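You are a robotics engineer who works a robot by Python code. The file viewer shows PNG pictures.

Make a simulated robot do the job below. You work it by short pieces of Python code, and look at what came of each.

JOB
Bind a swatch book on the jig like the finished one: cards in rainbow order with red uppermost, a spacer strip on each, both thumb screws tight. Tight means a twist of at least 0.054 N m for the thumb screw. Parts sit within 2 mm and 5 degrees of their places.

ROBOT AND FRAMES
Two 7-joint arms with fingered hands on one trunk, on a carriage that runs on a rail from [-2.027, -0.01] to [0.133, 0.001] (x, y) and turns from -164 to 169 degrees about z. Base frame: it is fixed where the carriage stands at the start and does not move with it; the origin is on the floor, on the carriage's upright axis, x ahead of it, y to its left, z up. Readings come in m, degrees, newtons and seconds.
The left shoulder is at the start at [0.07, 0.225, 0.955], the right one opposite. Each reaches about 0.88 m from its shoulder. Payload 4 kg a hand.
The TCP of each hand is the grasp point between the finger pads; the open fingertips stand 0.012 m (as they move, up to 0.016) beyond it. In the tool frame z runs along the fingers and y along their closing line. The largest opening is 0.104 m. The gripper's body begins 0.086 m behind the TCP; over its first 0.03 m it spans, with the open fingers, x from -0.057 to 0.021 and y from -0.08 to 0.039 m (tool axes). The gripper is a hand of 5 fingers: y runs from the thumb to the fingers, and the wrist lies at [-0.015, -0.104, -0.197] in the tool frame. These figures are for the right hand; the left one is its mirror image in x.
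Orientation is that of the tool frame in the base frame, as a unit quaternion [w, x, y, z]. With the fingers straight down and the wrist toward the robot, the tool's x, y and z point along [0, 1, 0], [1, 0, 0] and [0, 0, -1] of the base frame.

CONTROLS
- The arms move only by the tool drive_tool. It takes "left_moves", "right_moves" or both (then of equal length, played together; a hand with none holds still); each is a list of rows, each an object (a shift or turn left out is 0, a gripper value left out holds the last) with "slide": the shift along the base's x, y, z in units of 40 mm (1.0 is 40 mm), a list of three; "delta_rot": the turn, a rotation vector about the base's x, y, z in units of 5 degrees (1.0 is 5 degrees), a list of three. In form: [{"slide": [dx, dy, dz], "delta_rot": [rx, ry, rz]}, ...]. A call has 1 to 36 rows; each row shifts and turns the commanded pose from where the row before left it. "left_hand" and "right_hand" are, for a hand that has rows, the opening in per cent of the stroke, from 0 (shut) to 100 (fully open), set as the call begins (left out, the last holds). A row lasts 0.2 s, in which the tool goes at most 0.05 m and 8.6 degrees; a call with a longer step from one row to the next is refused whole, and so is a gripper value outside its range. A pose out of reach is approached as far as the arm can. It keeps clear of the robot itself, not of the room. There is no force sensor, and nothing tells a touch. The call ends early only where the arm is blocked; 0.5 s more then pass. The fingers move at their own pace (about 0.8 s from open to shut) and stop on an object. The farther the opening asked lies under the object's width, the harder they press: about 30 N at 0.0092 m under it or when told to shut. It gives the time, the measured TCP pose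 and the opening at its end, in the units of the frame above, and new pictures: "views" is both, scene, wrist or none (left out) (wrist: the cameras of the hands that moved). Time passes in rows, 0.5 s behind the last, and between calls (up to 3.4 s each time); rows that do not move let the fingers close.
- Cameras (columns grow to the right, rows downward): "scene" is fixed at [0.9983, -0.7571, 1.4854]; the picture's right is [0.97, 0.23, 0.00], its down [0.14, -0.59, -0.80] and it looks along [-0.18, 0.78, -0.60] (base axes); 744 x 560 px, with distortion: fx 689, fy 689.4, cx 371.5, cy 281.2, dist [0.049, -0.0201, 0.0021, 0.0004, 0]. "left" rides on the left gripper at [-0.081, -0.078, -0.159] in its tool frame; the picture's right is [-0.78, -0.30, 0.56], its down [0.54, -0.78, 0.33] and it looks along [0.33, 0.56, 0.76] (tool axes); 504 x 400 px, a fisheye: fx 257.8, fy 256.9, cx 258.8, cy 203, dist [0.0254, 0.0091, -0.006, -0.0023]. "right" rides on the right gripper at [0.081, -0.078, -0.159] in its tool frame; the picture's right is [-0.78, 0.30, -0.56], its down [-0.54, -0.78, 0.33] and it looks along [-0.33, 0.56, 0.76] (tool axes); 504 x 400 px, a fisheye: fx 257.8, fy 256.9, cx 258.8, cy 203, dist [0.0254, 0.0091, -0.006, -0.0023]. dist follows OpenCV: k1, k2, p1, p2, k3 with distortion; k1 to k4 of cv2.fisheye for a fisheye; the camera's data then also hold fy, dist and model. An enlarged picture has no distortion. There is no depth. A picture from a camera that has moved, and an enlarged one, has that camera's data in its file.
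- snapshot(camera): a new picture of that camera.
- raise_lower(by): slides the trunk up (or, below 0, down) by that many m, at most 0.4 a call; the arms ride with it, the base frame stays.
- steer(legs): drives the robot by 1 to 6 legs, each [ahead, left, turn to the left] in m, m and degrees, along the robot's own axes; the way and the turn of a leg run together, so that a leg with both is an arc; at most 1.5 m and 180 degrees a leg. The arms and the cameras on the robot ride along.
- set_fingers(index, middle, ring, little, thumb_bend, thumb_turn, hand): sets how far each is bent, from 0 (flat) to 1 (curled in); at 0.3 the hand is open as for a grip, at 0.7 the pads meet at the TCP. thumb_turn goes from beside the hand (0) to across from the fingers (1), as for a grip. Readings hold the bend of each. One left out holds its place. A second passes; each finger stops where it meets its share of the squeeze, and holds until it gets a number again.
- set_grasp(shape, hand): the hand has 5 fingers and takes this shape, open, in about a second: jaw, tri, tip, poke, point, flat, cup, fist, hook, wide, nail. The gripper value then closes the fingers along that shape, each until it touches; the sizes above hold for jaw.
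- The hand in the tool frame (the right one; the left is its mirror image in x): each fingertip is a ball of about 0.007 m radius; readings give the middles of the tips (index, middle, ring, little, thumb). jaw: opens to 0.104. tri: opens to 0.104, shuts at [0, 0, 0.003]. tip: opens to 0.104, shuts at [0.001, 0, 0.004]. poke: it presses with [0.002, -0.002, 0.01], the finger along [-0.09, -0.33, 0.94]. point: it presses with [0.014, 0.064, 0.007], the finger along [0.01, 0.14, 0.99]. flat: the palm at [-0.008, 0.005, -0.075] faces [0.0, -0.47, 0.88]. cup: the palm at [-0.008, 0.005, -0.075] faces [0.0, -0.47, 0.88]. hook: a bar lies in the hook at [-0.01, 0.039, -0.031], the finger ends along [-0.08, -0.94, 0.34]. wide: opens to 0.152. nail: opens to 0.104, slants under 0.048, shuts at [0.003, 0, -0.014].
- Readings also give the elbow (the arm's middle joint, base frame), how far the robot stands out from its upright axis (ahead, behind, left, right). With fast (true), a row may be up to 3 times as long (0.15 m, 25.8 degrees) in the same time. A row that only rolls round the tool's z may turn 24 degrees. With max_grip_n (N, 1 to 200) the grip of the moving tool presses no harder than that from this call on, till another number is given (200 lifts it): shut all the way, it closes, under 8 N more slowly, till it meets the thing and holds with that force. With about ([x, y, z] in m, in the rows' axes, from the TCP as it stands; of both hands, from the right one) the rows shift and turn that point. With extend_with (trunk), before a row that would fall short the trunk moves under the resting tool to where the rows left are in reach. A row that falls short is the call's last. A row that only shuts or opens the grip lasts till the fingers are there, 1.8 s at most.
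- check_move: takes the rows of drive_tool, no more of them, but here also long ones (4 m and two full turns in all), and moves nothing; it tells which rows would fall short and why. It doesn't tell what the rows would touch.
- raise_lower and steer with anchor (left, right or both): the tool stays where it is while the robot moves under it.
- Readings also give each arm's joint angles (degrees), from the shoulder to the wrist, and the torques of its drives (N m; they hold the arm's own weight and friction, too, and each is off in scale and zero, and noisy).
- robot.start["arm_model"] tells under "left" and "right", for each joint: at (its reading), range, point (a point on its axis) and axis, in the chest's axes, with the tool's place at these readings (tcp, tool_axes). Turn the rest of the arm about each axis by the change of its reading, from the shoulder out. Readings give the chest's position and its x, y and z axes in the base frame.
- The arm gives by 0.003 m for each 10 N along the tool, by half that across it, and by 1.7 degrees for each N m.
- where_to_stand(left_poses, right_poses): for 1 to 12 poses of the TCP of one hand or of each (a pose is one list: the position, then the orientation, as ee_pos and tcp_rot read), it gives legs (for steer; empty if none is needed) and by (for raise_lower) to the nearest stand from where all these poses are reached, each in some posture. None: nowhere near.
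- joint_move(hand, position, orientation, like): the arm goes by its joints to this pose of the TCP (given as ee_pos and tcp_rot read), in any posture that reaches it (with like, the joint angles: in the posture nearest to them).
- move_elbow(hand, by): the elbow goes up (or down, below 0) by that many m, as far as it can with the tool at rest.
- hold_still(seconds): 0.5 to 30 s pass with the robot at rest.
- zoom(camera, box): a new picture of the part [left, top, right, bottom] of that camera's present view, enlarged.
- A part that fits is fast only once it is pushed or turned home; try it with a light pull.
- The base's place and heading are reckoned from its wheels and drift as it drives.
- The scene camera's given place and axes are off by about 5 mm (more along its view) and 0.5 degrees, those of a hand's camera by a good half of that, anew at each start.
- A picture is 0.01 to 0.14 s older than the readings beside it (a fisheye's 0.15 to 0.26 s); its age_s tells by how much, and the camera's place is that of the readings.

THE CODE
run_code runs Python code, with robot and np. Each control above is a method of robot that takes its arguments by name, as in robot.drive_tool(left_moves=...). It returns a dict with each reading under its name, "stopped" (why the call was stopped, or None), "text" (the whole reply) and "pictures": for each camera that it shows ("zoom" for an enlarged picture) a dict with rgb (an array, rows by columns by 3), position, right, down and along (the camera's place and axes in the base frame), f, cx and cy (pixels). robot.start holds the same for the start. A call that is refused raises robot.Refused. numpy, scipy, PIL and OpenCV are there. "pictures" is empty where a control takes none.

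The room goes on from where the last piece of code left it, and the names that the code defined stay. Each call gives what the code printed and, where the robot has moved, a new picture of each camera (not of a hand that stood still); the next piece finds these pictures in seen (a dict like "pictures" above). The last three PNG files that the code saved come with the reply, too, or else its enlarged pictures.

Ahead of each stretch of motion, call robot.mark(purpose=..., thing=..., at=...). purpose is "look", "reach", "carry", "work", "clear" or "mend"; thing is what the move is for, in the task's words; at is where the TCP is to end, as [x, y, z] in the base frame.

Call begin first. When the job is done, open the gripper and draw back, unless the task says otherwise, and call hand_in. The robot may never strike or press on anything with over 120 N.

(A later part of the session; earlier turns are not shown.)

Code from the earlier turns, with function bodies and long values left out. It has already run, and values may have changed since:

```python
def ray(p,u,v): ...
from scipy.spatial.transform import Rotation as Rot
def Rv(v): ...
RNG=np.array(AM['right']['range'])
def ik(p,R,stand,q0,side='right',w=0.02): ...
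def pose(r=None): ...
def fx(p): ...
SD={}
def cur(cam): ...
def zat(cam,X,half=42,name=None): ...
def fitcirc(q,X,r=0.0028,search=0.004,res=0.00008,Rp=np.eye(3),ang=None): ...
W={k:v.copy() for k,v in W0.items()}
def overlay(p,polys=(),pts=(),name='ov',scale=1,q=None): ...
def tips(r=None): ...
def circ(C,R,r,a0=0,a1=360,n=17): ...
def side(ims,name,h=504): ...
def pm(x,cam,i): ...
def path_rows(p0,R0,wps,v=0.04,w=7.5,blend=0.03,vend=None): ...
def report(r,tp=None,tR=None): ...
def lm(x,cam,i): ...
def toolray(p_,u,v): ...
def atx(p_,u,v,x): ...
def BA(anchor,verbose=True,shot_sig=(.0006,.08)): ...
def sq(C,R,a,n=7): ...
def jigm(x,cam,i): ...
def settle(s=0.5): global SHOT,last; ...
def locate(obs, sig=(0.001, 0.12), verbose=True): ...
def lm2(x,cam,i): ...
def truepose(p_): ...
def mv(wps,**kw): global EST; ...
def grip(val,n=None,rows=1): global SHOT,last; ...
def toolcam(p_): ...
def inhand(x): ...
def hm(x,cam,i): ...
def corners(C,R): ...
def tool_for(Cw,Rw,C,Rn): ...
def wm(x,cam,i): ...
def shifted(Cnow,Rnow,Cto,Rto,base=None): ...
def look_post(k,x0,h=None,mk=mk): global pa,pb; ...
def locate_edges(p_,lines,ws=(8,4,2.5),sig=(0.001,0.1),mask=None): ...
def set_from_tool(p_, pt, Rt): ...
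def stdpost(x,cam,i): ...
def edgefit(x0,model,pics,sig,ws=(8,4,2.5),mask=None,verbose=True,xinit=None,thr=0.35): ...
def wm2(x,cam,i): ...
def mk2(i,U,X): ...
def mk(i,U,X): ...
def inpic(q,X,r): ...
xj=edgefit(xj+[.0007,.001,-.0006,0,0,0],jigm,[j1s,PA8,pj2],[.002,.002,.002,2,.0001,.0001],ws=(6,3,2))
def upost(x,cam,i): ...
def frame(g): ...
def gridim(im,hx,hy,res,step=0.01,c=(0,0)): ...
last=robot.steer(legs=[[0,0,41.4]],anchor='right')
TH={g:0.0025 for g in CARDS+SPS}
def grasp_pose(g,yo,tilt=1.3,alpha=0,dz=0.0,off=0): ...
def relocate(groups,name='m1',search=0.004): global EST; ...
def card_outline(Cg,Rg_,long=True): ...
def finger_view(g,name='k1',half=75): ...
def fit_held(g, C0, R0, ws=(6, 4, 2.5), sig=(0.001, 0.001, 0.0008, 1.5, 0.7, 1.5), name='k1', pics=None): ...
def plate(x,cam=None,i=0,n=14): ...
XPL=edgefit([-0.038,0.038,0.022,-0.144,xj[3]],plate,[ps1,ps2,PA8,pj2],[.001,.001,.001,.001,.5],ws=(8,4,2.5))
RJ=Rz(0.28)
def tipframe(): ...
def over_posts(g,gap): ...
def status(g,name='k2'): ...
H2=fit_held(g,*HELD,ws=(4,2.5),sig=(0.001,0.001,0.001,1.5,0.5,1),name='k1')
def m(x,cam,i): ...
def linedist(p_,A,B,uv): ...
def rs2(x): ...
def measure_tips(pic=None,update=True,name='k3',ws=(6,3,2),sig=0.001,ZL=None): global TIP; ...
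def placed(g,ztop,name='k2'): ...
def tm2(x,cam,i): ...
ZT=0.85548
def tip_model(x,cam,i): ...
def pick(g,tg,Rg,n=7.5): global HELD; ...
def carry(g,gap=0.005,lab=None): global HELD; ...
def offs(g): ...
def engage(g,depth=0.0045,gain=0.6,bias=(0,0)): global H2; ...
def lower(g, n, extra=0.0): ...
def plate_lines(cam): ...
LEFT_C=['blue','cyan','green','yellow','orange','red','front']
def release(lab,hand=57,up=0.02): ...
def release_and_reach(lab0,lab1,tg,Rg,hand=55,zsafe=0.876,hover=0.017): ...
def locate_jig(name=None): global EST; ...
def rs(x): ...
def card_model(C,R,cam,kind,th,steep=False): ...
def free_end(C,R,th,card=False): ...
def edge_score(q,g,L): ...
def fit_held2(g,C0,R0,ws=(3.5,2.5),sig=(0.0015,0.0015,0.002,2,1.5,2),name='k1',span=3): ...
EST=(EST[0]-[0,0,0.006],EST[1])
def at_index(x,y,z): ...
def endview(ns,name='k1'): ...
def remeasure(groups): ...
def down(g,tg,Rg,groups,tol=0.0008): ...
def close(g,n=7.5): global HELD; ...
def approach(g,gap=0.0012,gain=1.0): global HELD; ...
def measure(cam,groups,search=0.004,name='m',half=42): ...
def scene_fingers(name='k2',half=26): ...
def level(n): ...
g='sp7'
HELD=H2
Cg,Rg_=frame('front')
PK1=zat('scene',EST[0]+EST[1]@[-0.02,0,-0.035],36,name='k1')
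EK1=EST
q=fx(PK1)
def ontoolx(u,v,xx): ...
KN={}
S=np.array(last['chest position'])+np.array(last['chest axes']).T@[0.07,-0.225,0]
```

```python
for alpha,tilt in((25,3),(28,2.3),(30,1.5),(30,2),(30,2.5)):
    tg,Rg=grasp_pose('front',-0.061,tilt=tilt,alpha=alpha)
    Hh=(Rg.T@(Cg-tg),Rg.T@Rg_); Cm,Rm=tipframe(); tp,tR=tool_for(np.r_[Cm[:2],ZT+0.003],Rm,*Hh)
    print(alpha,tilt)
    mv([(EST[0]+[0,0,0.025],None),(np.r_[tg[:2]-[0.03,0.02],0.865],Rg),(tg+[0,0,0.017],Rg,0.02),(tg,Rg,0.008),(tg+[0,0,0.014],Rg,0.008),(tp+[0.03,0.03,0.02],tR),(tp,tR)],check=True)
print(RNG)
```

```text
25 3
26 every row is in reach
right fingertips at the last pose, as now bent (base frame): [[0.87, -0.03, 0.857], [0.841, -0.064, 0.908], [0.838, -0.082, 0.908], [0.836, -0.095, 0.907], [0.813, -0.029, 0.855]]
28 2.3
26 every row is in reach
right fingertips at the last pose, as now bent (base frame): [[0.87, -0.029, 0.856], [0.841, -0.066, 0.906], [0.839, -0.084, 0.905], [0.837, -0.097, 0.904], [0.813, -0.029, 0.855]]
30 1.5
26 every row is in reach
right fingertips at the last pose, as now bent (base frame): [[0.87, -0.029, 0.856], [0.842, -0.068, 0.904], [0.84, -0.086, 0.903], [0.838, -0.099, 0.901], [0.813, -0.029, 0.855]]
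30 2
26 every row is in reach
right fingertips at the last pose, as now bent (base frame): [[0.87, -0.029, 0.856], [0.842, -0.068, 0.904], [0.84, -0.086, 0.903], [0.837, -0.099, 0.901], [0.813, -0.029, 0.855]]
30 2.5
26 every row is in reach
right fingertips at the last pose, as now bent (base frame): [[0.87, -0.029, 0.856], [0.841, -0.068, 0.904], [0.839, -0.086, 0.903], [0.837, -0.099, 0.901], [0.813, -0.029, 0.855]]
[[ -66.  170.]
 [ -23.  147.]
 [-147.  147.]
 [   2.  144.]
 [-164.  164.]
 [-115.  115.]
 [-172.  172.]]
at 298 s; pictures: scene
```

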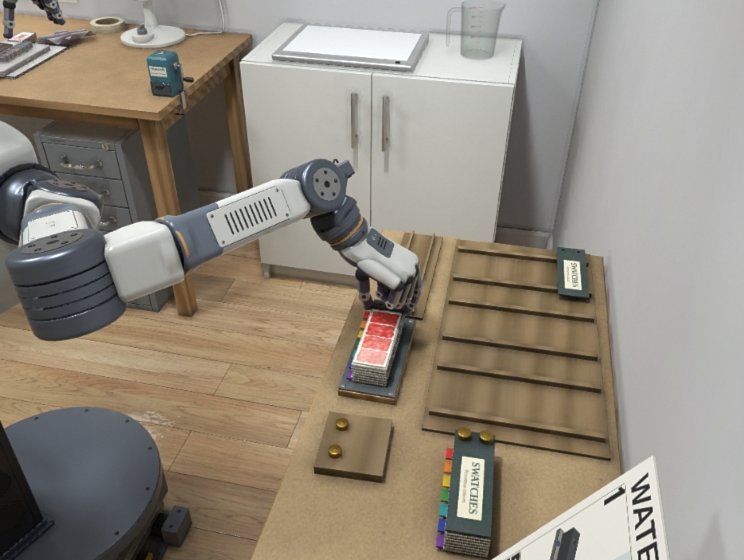

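```python
for alpha,tilt in((10,1),(15,1),(20,1),(23,1),(26,1),(30,1)):
    tg,Rg=grasp_pose('front',-0.061,tilt=tilt,alpha=alpha)
    wr=tg+Rg@[-0.015,-0.104,-0.197]
    rows=path_rows(*EST,[(EST[0]+[0,0,0.025],None),(np.r_[tg[:2]-[0.03,0.02],0.865],Rg),(tg+[0,0,0.017],Rg,0.02),(tg,Rg,0.008)],0.04,7.5)
    qq,e,el=ik(tg,Rg,(0.1284,70.6,0.955-0.955+0.955),np.array([80,50,-20,20,-150,60,-160.]))
    print(alpha,tilt,np.linalg.norm(wr-S).round(4),robot.check_move(right_moves=rows)['text'].split('\n')[0][:300],qq.round(0),round(e,2))
```

```text
10 1 0.6778 right hand would fall short: row 11, 12 (row 11: the arm is stretched; short by 0.019 m and 0.0 degrees; no clear posture reaches the last pose from here; it does with the tool turned by [22.0, -20.0, -3.0] degrees about the base axes; with extend_with the robot looks for a place from which the rows [  92.   55.  -33.    7. -152.   56. -159.] 10.66
15 1 0.6733 right hand would fall short: row 11, 12 (row 11: the arm is stretched; short by 0.012 m and 0.0 degrees; no clear posture reaches the last pose from here; it does with the tool turned by [22.0, -20.0, -5.0] degrees about the base axes; with extend_with the robot looks for a place from which the rows [  92.   57.  -27.    7. -152.   55. -160.] 7.77
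20 1 0.6693 right hand would fall short: row 11, 12 (row 11: the arm is stretched; short by 0.006 m and 0.0 degrees; no clear posture reaches the last pose from here; it does with the tool turned by [22.0, -19.0, -7.0] degrees about the base axes; with extend_with the robot looks for a place from which the rows [  91.   58.  -22.    7. -150.   54. -161.] 5.12
23 1 0.6671 right hand would fall short: row 11, 12 (row 11: the arm is stretched; short by 0.003 m and 0.0 degrees; no clear posture reaches the last pose from here; it does with the tool turned by [22.0, -19.0, -8.0] degrees about the base axes; with extend_with the robot looks for a place from which the rows [  90.   58.  -19.    7. -150.   54. -162.] 3.68
26 1 0.6651 right hand would fall short: row 12 (row 12: the arm is stretched; short by 0.009 m and 0.0 degrees; no clear posture reaches the last pose from here; it does with the tool turned by [22.0, -19.0, -9.0] degrees about the base axes; with extend_with the robot looks for a place from which the rows are [  89.   59.  -16.    7. -148.   53. -163.] 2.34
30 1 0.6627 every row is in reach [  88.   60.   -8.    7. -150.   53. -165.] 0.73
at 298 s; pictures: scene
```

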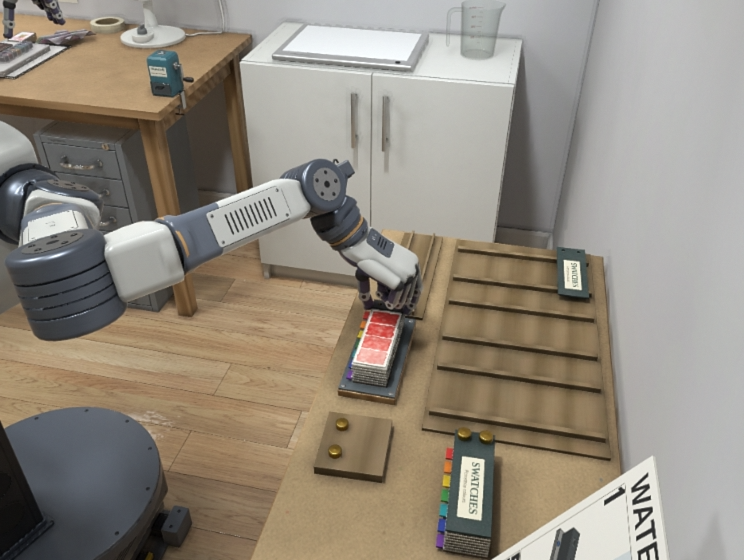

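```python
prev=g; g='front'; LEFT_C.remove(g)
tg,Rg=grasp_pose(g,-0.061,tilt=2.2,alpha=30,dz=0.0002)
release_and_reach('spacer strip','front cover',tg,Rg,hand=56,zsafe=0.880)
relocate(['front'],name=None); finger_view(g,half=90)
placed(prev,level(14),name='k2'); measure_tips(update=False,name=None); scene_fingers('k3',half=40)
```

```text
t299.6 pos [0.8499 0.0295 0.8754] err mm [1.3 0.6 0.1] deg [-0.04 -0.18 -0.02] w 0.0616 stopped None 
 q [61.4, 129.5, -59.0, 113.1, -102.4, 69.3, -114.7] chest z 0.9551 tips [-0.001, 0.0368, 0.0038] [0.0004, -0.0371, 0.0031]
t302.8 pos [1.1177 0.2378 0.8357] err mm [ 1.2  0.5 -0.8] deg [ 0.23 -0.12 -0.38] w 0.0616 stopped None 
 q [84.5, 63.7, -35.2, 16.0, -124.3, 53.7, -157.2] chest z 0.9544 tips [-0.001, 0.0368, 0.0038] [0.0004, -0.0371, 0.0031]
shot corr world mm [-0.22 -1.55 -0.68] deg [-0.08  0.    0.04] rms 0.59
n 2 true-est mm [-0.2  0.6 -0.4] [ 0.17 -0.04 -0.19] true-read [-1.5  0.2  0.3]
edges [(51, 57)] med 0.25
placed sp7 shift mm [ 0.65 -0.01 -0.01] yaw 0.21 centre shift [ 0.65 -0.01]
tips vs pockets mm [array([0.29, 0.22]), array([0.29, 0.26])] moved [array([ 0.11, -0.01]), array([ 0.1 , -0.01])]
at 303 s; pictures: scene, right, k1.png, k2.png, k3.png
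```

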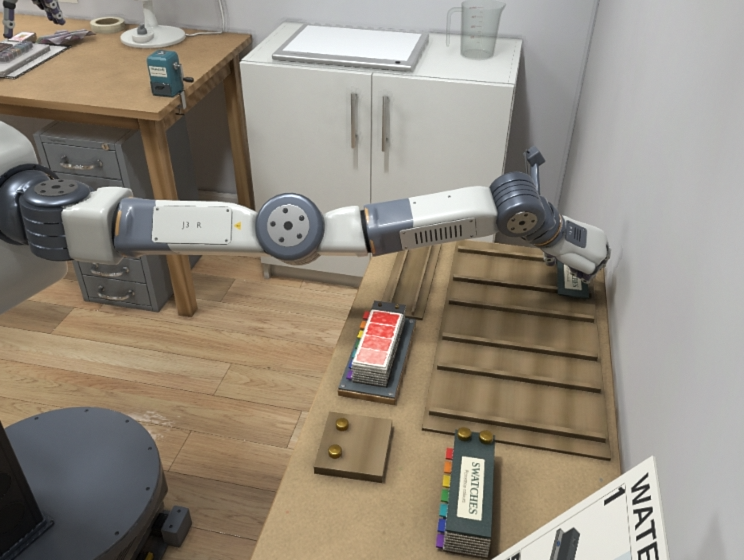

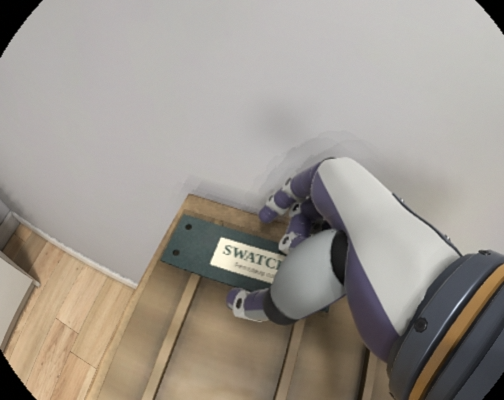

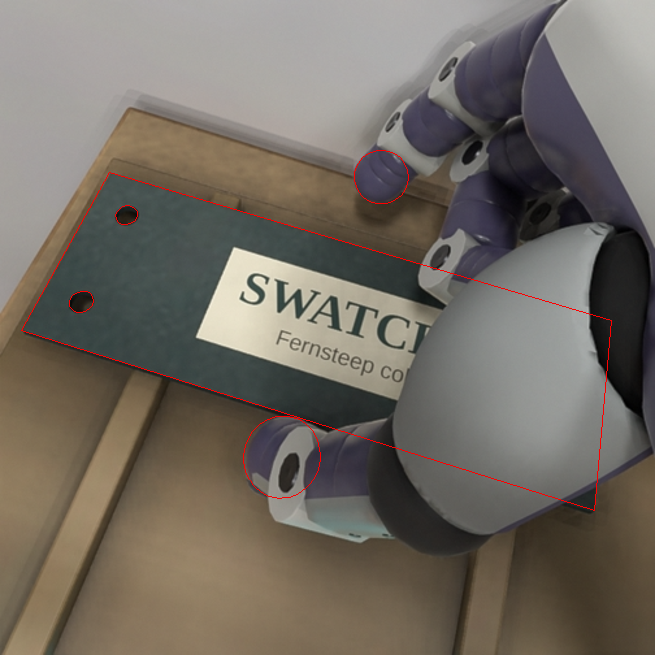

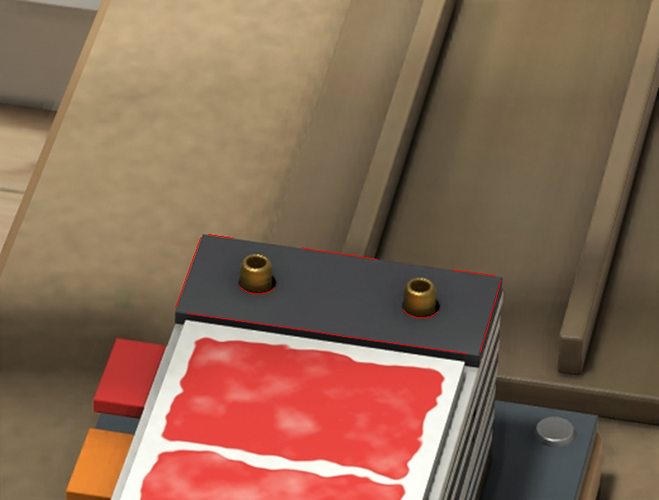

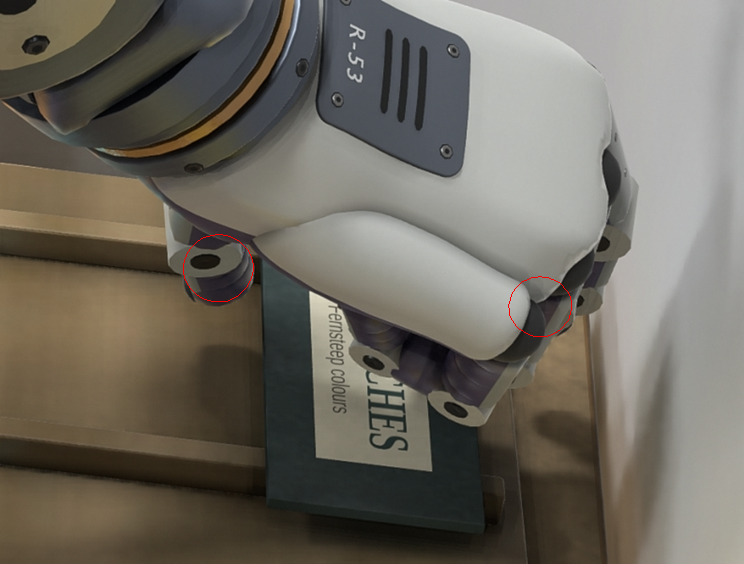

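```python
measure_tips(name=None)
def reloc_cover(name='k1'):
    global EST
    relocate(['front'],name=None)
    Cg,Rg_=frame('front')
    def seg(a,b,n): return Cg+np.linspace(a,b,n)@Rg_.T
    L=[seg([-.022,.01,0],[.022,.01,0],14),seg([.024,.008,0],[.024,-.045,0],16),seg([-.024,.008,-.003],[-.024,-.045,-.003],16)]+[circ(Cg+Rg_@[s*0.013,0,0],Rg_,0.0029,0,345,16) for s in(-1,1)]
    p_=zat('right',Cg+Rg_@[0,-0.02,0],55)
    x=locate_edges(p_,L,ws=(4,2.5),sig=(0.0006,0.08)); pt,Rt=truepose(p_)
    print('edge refine',(x[:3]*1e3).round(2),x[3:].round(2),'true-est',((pt-EST[0])*1e3).round(2)); EST=(pt,Rt)
    if name: overlay(p_,L,name=name)
reloc_cover(None)
mv([(tg+[0,0,0.011],Rg,0.007),(tg,Rg,0.006)],post=0); settle()
reloc_cover()
Cg,Rg_=frame(g); T=EST[0]+(np.array([[0,0.036,0.0039],[0,-0.036,0.0029]])+[0.0004,0.0008,0])@EST[1].T
print('balls in part frame mm',[(Rg_.T@(t-Cg)*1e3+[0,0,TH[g]*500]).round(1) for t in T]); scene_fingers('k3',half=30)
```

```text
tips vs pockets mm [array([0.29, 0.22]), array([0.29, 0.26])] moved [array([ 0.11, -0.01]), array([ 0.1 , -0.01])]
shot corr world mm [-0.11 -1.41 -0.84] deg [-0.07  0.01  0.04] rms 0.58
n 2 true-est mm [ 0.1  0.2 -0.2] [ 0.  0. -0.] true-read [-1.4  0.4  0.1]
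edges [(77, 78)] med 0.24
edge refine [ 0.26  0.24 -0.4 ] [ 0.    0.01 -0.01] true-est [-0.24 -0.23  0.41]
t304.5 pos [1.1183 0.2364 0.8203] err mm [ 1.8 -0.9  0.8] deg [ 0.3  -0.17  0.11] w 0.0606 stopped None 
 q [81.9, 63.9, -34.2, 15.6, -122.3, 52.4, -158.6] chest z 0.9544 tips [-0.001, 0.0368, 0.0038] [0.0004, -0.0371, 0.0031]
shot corr world mm [ 0.95 -0.9  -0.08] deg [-0.04 -0.07  0.05] rms 0.56
n 2 true-est mm [-0.2 -1.3  0.7] [0.2  0.11 0.26] true-read [-1.7 -0.1  0.2]
edges [(78, 78)] med 0.21
edge refine [ 0.13  0.09 -0.25] [ 0.    0.02 -0.03] true-est [-0.09 -0.05  0.27]
balls in part frame mm [array([ 35.6, -62.6,   1.8]), array([-36.3, -62.1,   0.4])]
at 305 s; pictures: scene, right, k1.png, k3.png
```

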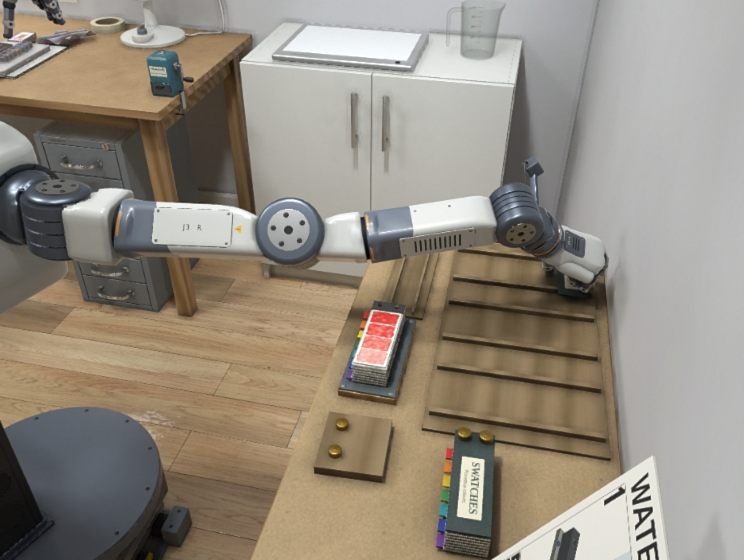

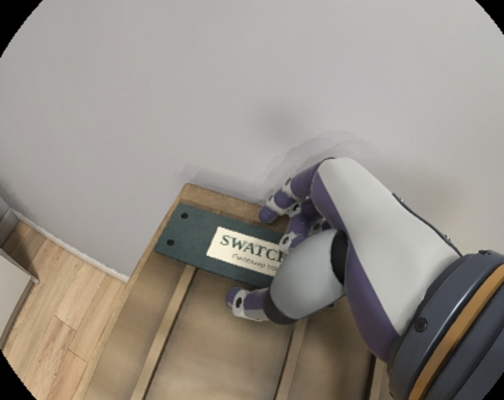

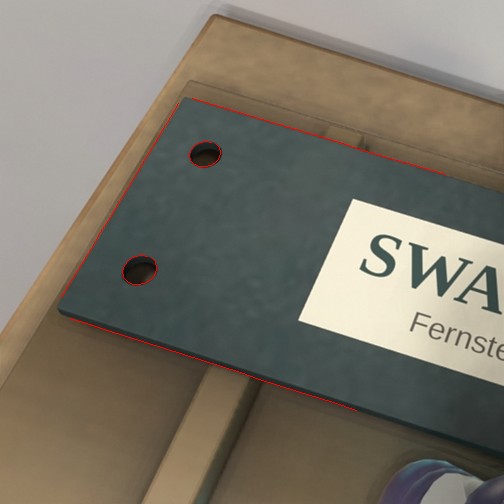

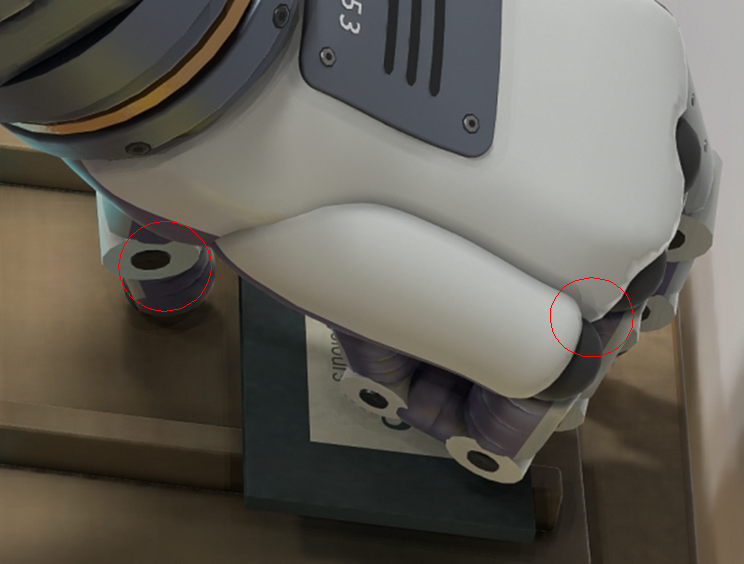

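```python
mv([(EST[0]+[0,0.0012,-0.001],None,0.002)]); settle()
reloc_cover(None)
T=EST[0]+(np.array([[0,0.036,0.0039],[0,-0.036,0.0029]])+[0.0004,0.0008,0])@EST[1].T
print('balls in part frame mm',[(Rg_.T@(t-Cg)*1e3+[0,0,TH[g]*500]).round(1) for t in T]); finger_view(g)
```

```text
t305.6 pos [1.1181 0.2373 0.8186] err mm [ 1.9  0.1 -0.9] deg [ 0.1  -0.27 -0.19] w 0.0597 stopped None 
 q [82.7, 63.5, -34.4, 14.5, -122.5, 52.1, -159.2] chest z 0.9544 tips [-0.001, 0.0368, 0.0038] [-0.0007, -0.0385, 0.0014]
shot corr world mm [ 0.14 -2.19 -0.15] deg [-0.07 -0.03  0.03] rms 0.73
n 2 true-est mm [ 0.7  0.2 -0.6] [-0.01 -0.13  0.  ] true-read [ 0.4 -0.4 -0.9]
edges [(78, 78)] med 0.25
edge refine [ 0.23  0.16 -0.41] [-0.    0.01 -0.02] true-est [-0.2  -0.13  0.42]
balls in part frame mm [array([ 36.2, -61.3,   0.7]), array([-35.8, -60.8,  -0.9])]
at 306 s; pictures: scene, k1.png
```

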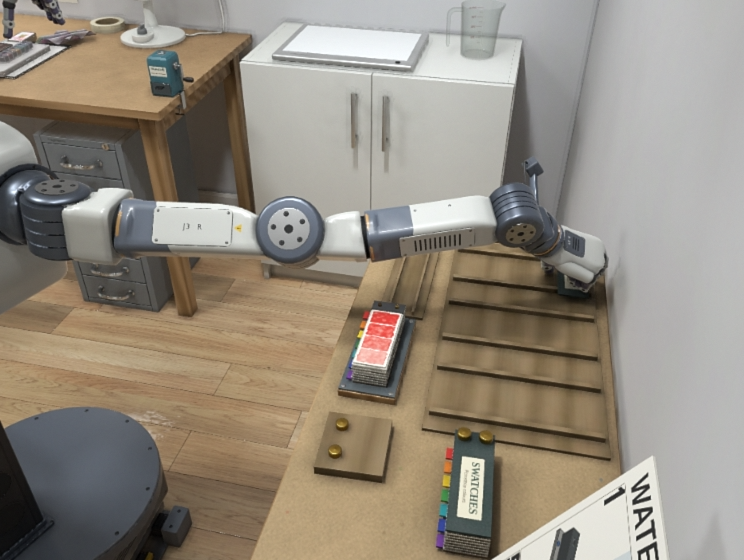

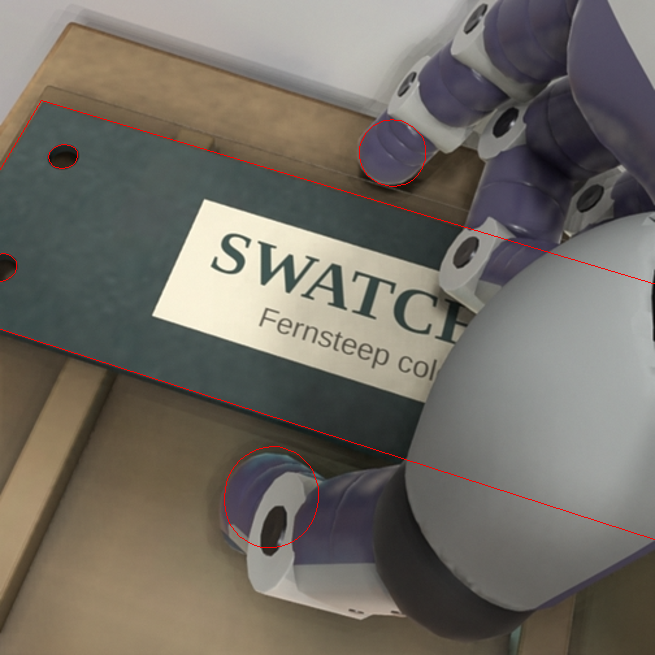

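```python
close(g)
tp,tR=over_posts(g,0.007); p0=EST[0].copy(); zt=tp[2]+0.012
robot.mark(purpose='carry',thing='front cover',at=(tp-[0,0,0.01]).round(4).tolist())
d=tp-p0; d[2]=0; u=d/np.linalg.norm(d)
mv([(p0+[0,0,0.008]+u*0.001,None,0.008),(p0+[0,0,0.018]+u*0.006,None,0.012),(np.r_[(p0+u*0.05)[:2],zt],None,0.025),(np.r_[(tp-u*0.02)[:2],zt],tR),(tp+[0,0,0.005],tR,0.015),(tp,tR,0.006)],post=1); settle()
locate_jig()
C=EST[0]+EST[1]@HELD[0]; R=EST[1]@HELD[1]
side([overlay(p_,card_outline(C,R),name=None) for p_ in (zat('right',C+R@[0,-0.02,0],60),zat('scene',C+R@[0,-0.07,0],50))],'k1',h=560)
```

```text
t307.6 pos [1.1164 0.2381 0.8194] err mm [-0.3  0.9  0.2] deg [ 0.11  0.03 -0.17] w 0.0423 stopped None 
 q [82.1, 63.6, -34.3, 15.2, -122.3, 52.3, -158.7] chest z 0.9544 tips [0.0003, 0.0255, 0.0039] [0.001, -0.0321, 0.0034]
t311.2 pos [ 0.8463 -0.0306  0.865 ] err mm [ 0.9  1.1 -1.6] deg [-0.2  -0.32  0.07] w 0.0411 stopped None 
 q [71.2, 146.7, -78.3, 112.2, -81.0, 37.4, -129.9] chest z 0.9538 tips [0.0003, 0.0255, 0.0039] [0.001, -0.0321, 0.0034]
n 2 refine [-0.08 -0.08  0.02] [-0.    0.   -0.17] true-est mm [  2.8   5.1 -14. ] [-0.17  0.3  -0.05] true-read [  1.7   4.  -12.4]
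at 312 s; pictures: scene, right, k1.png
```

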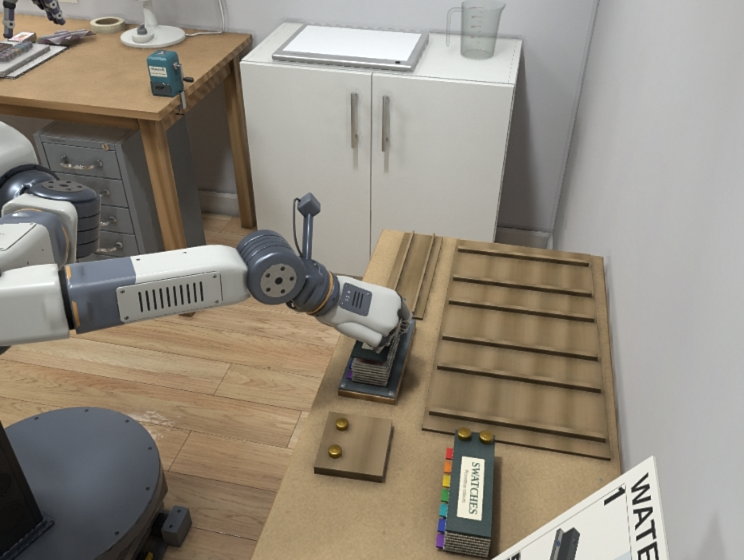

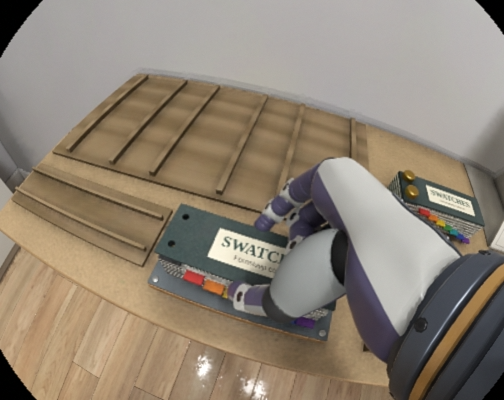

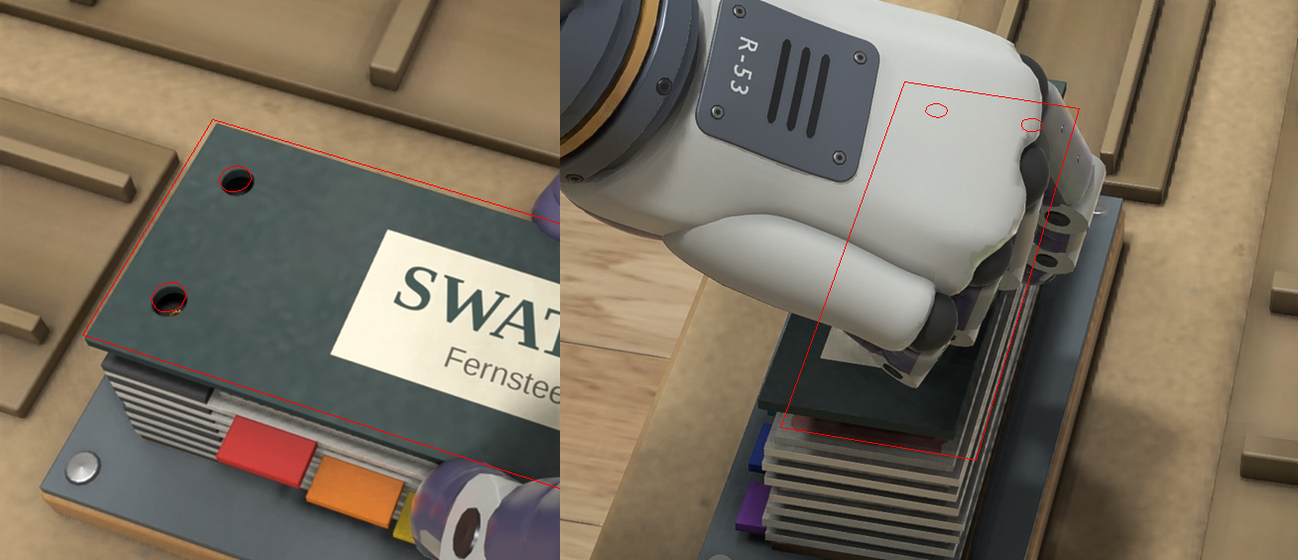

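```python
print((RJ.T@(W['rivFL']-xj[:3])*1e3).round(2),(RJ.T@(W['rivFR']-xj[:3])*1e3).round(2))
X0=xj[:3]+RJ@[-0.033,-0.138,0.001]
p_=zat('scene',X0,20); Xn,rr,s,vis=fitcirc(fx(p_),X0,0.0029,0.002); print((RJ.T@(Xn-xj[:3])*1e3).round(2),rr,s)
W['rivBL']=Xn
P_=cur('right'); SD[P_['shot']]=np.zeros(6)
o=measure('right',['rivFL','rivBL'],0.004,'m1'); locate(o,sig=(0.0015,0.1)); pt,Rt=truepose(o[0][1]); print('true-read',((pt-pose()[0])*1e3).round(1))
EST=(pt,Rt)
print(XPL)
p1=zat('right',xj[:3]+RJ@[-0.03,-0.06,0.02],100)
overlay(p1,plate(XPL)+[circ(W[k],RJ,0.0029) for k in('rivFL','rivBL')],name='k1',scale=1.5)
overlay(p_,[circ(W['rivBL'],RJ,0.0029)],name='k2');
```

```text
[-33.  18.   1.] [33. 18.  1.]
[ -32.93 -138.03    1.  ] 0.0030377507737597382 1.6002541855070322
shot corr world mm [-0.38 -1.3  -0.8 ] deg [-0.03  0.01  0.02] rms 0.33
true-read [-0.5 -0.6 -0.1]
[-0.039   0.0389  0.0239 -0.1441  0.2748]
at 312 s; pictures: m1.png, k1.png, k2.png
```

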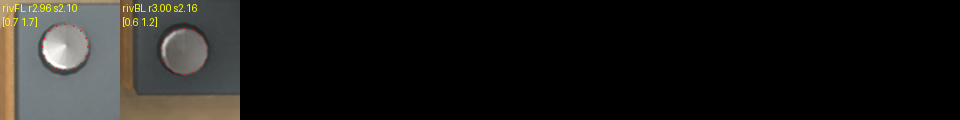

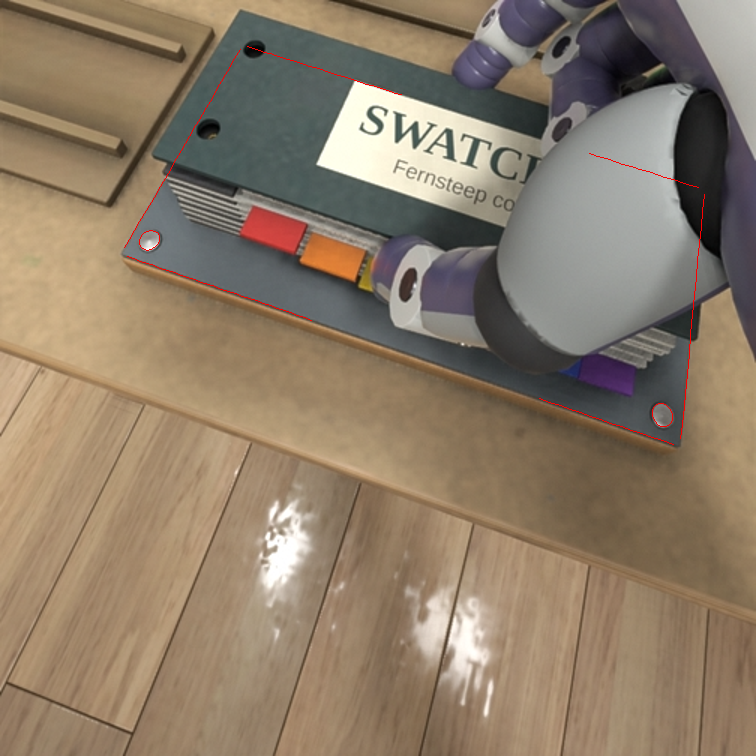

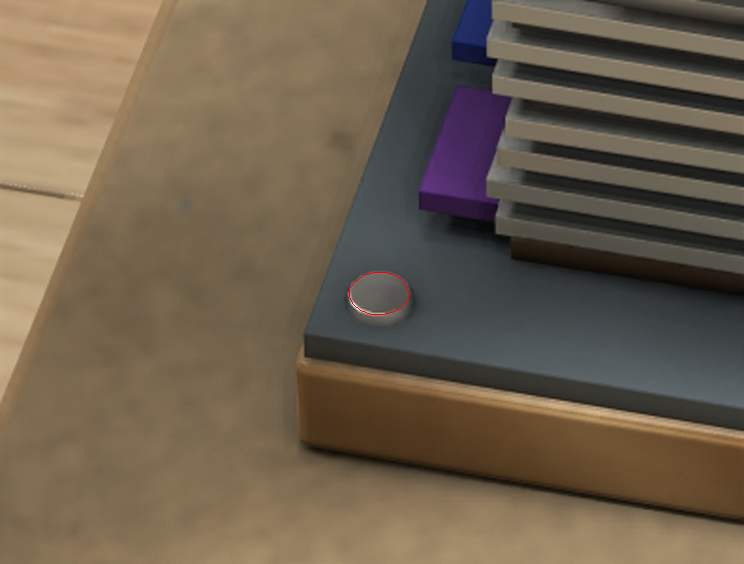

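```python
W['rivBL']=xj[:3]+RJ@[-0.033,-0.138,0.001]; W['rivBR']=xj[:3]+RJ@[0.033,-0.138,0.001]
locate_jig_old=locate_jig
def locate_jig(name=None,keys=('rivFL','rivBL')):
    global EST
    P_=cur('right'); SD[P_['shot']]=np.zeros(6)
    o=measure('right',list(keys),0.004,name); assert len(o)>=2
    locate(o,verbose=False,sig=(0.0015,0.1)); pt,Rt=truepose(o[0][1])
    print('n',len(o),'true-est mm',((pt-EST[0])*1e3).round(1),np.degrees(Rot.from_matrix(Rt@EST[1].T).as_rotvec()).round(2),'true-read',((pt-pose()[0])*1e3).round(1)); EST=(pt,Rt)
def free_end(C,R,th,card=False):
    def seg(a,b,n): return C+np.linspace(a,b,n)@R.T
    L=[seg([-.022,-.13,0],[.022,-.13,0],14),seg([-.022,-.13,-th],[.022,-.13,-th],14),seg([-.024,-.128,0],[-.024,-.095,0],12),seg([.024,-.128,0],[.024,-.112,0],8)]
    if card: L+=[seg([-.021,-.128,.0025],[.021,-.128,.0025],14),seg([-.021,-.128,0],[.021,-.128,0],14),seg([.022,-.126,.0025],[.022,-.10,.0025],8)]
    return L
locate_jig(); HELD=fit_held2(g,*HELD); status(g)
```

```text
n 2 true-est mm [-0. -0. -0.] [ 0.    0.   -0.02] true-read [-0.5 -0.6 -0.1]
edges [(80, 84), (36, 36), (47, 48)] med 0.25
held: pitch seen 26.16 shift mm [-0.13 -0.12 -0.96] deg [-0.59 -0.93 -1.15]
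hole bottom - tip mm [0.34 0.56 3.8 ] [0.34 0.11 4.21] tilt [-0.85 -0.92 -0.99]
at 312 s; pictures: k1.png, k2.png
```

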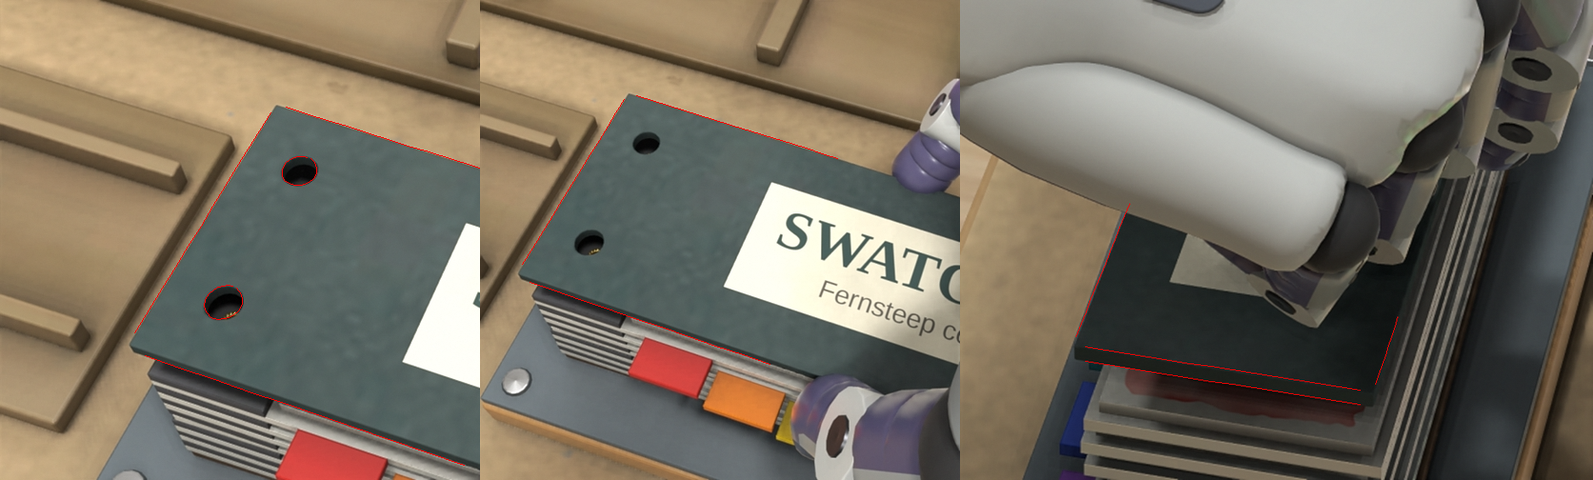

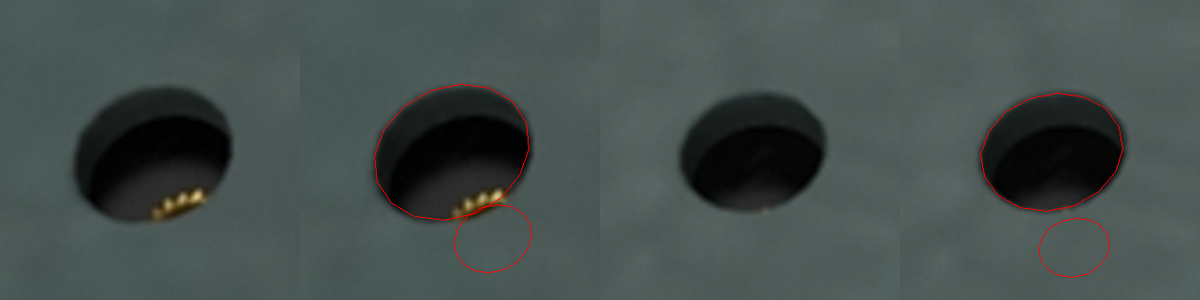

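```python
approach(g,gap=0.001,gain=1.0)
```

```text
t312.5 pos [ 0.8485 -0.0311  0.8606] err mm [ 1.7  0.5 -0.3] deg [ 0.21 -0.07 -0.49] w 0.0411 stopped None 
 q [72.6, 146.1, -78.9, 111.0, -78.8, 38.3, -132.4] chest z 0.9538 tips [0.0003, 0.0255, 0.0039] [0.001, -0.0321, 0.0034]
n 2 true-est mm [-0.8  0.1  0.3] [ 0.06  0.08 -0.27] true-read [-2.2  0.1  0.8]
edges [(77, 84), (32, 36), (45, 48)] med 0.37
held: pitch seen 26.1 shift mm [-0.11 -0.15  0.21] deg [ 1.49 -0.49 -0.22]
hole bottom - tip mm [-0.58  0.13  1.47] [-0.57 -0.11  1.66] tilt [ 1.56 -0.4  -0.49]
at 313 s; pictures: scene, right, k1.png, k2.png
```

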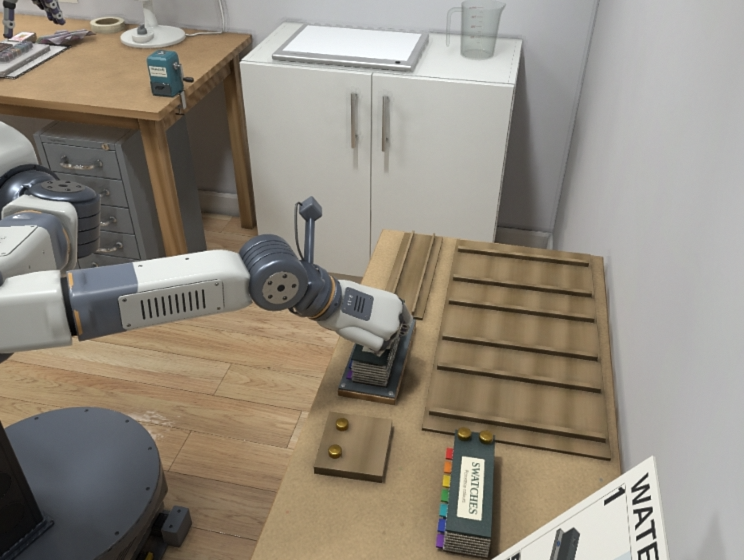

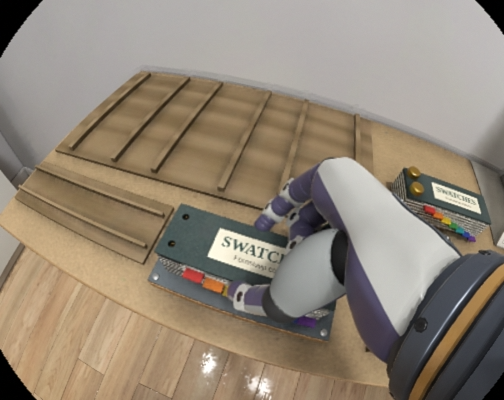

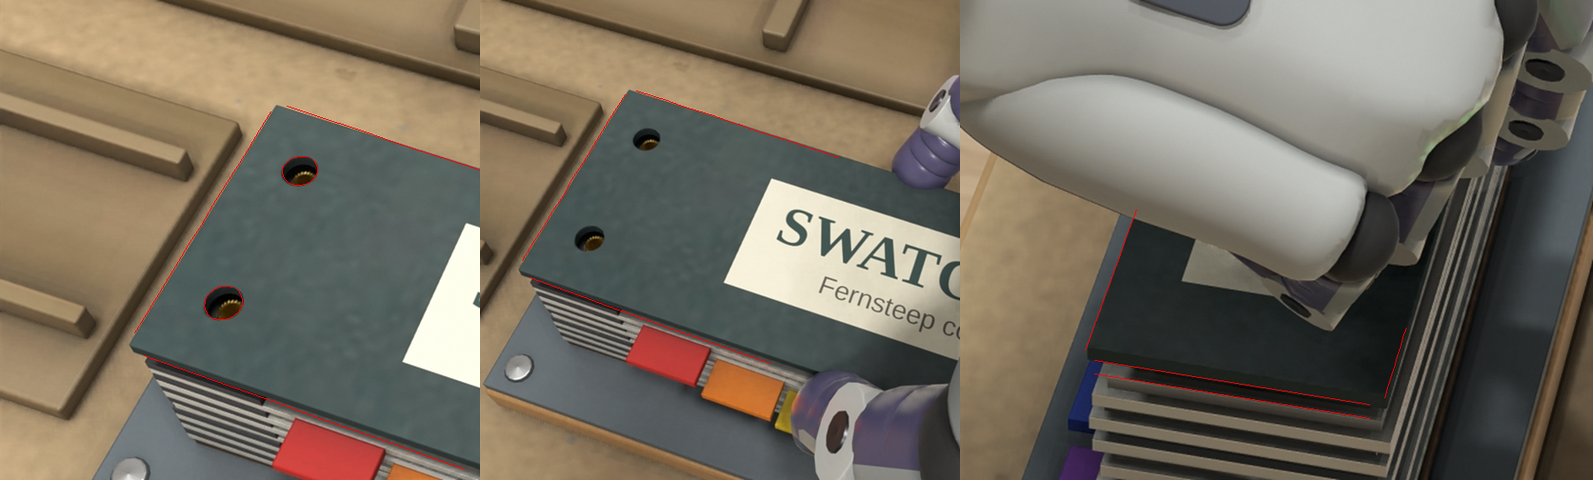

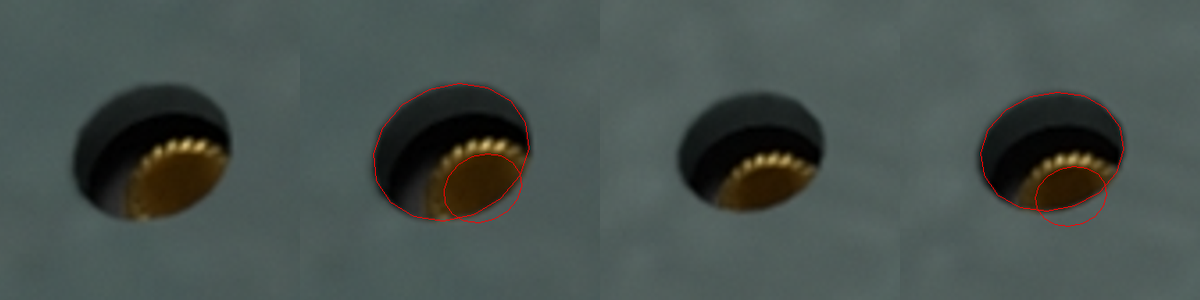

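```python
HELD=(HELD[0]-HELD[1]@np.array([-0.11,-0.15,0.21])*1e-3,HELD[1]@Rv(np.radians([1.49,-0.49,-0.22])).T)
HELD=fit_held2(g,*HELD,span=0.25); status(g)
```

```text
edges [(80, 84), (36, 36), (46, 48)] med 0.26
held: pitch seen 26.1 shift mm [-0.3  -0.37  0.78] deg [0.4  0.66 0.35]
hole bottom - tip mm [-0.83 -0.27  2.29] [-0.83 -0.24  1.96] tilt [0.46 0.74 0.08]
at 313 s; pictures: k1.png, k2.png
```

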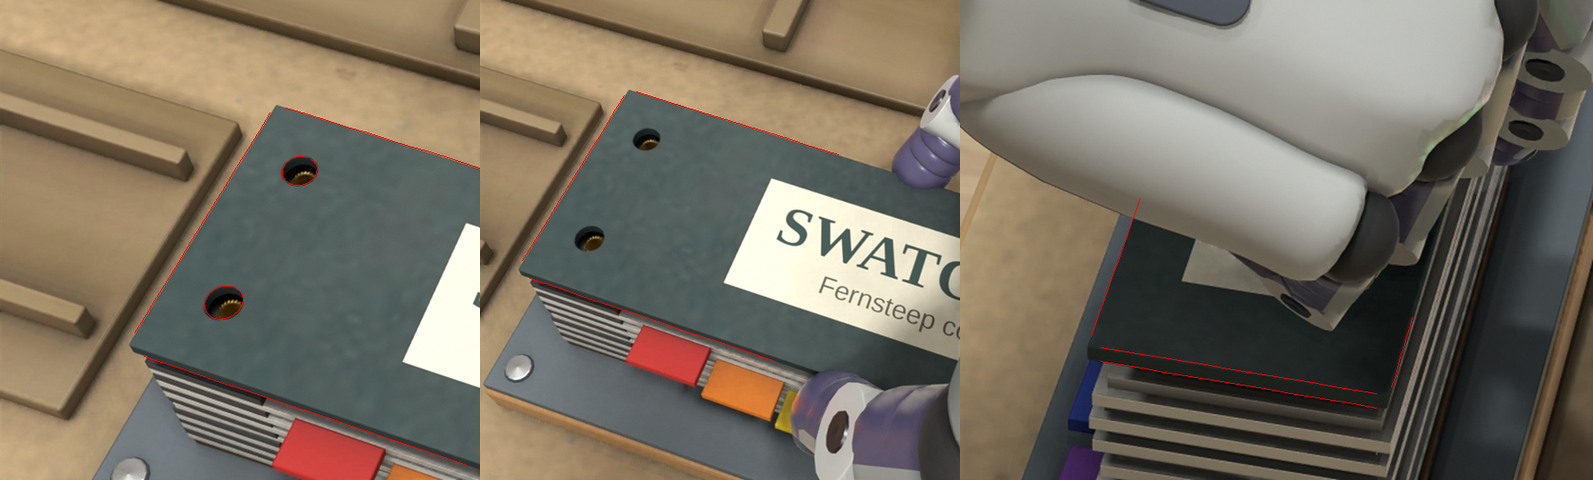

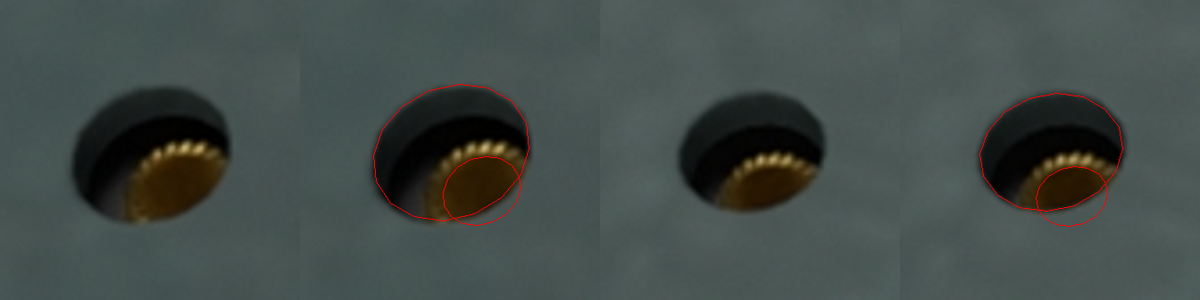

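```python
p0=EST[0]+[0.0005,0.0001,0]
mv([(p0-[0,0,0.0013],None,0.001),(p0-[0,0,0.003],None,0.001),(p0-[0,0,0.0044],None,0.0015)],post=1); settle()
locate_jig(); H2=fit_held2(g,*HELD,span=0.6); HELD_prev=HELD; HELD=H2; status(g)
```

```text
t314.6 pos [ 0.8497 -0.0317  0.8563] err mm [ 3.2 -0.3 -0.5] deg [ 0.07 -0.03 -0.36] w 0.0409 stopped None 
 q [72.7, 146.0, -79.6, 111.0, -79.2, 37.7, -132.4] chest z 0.9538 tips [0.0003, 0.0255, 0.0039] [0.001, -0.0321, 0.0034]
n 2 true-est mm [ 0.5 -0.2  0.6] [ 0.09 -0.1  -0.  ] true-read [-2.7 -0.1  1.1]
edges [(77, 84), (35, 36), (45, 48)] med 0.27
held: pitch seen 26.27 shift mm [-0.57 -0.36  0.94] deg [0.58 0.   0.45]
hole bottom - tip mm [-0.38 -0.84 -0.47] [-0.37 -0.61 -0.76] tilt [1.13 0.65 0.53]
at 315 s; pictures: scene, right, k1.png, k2.png
```

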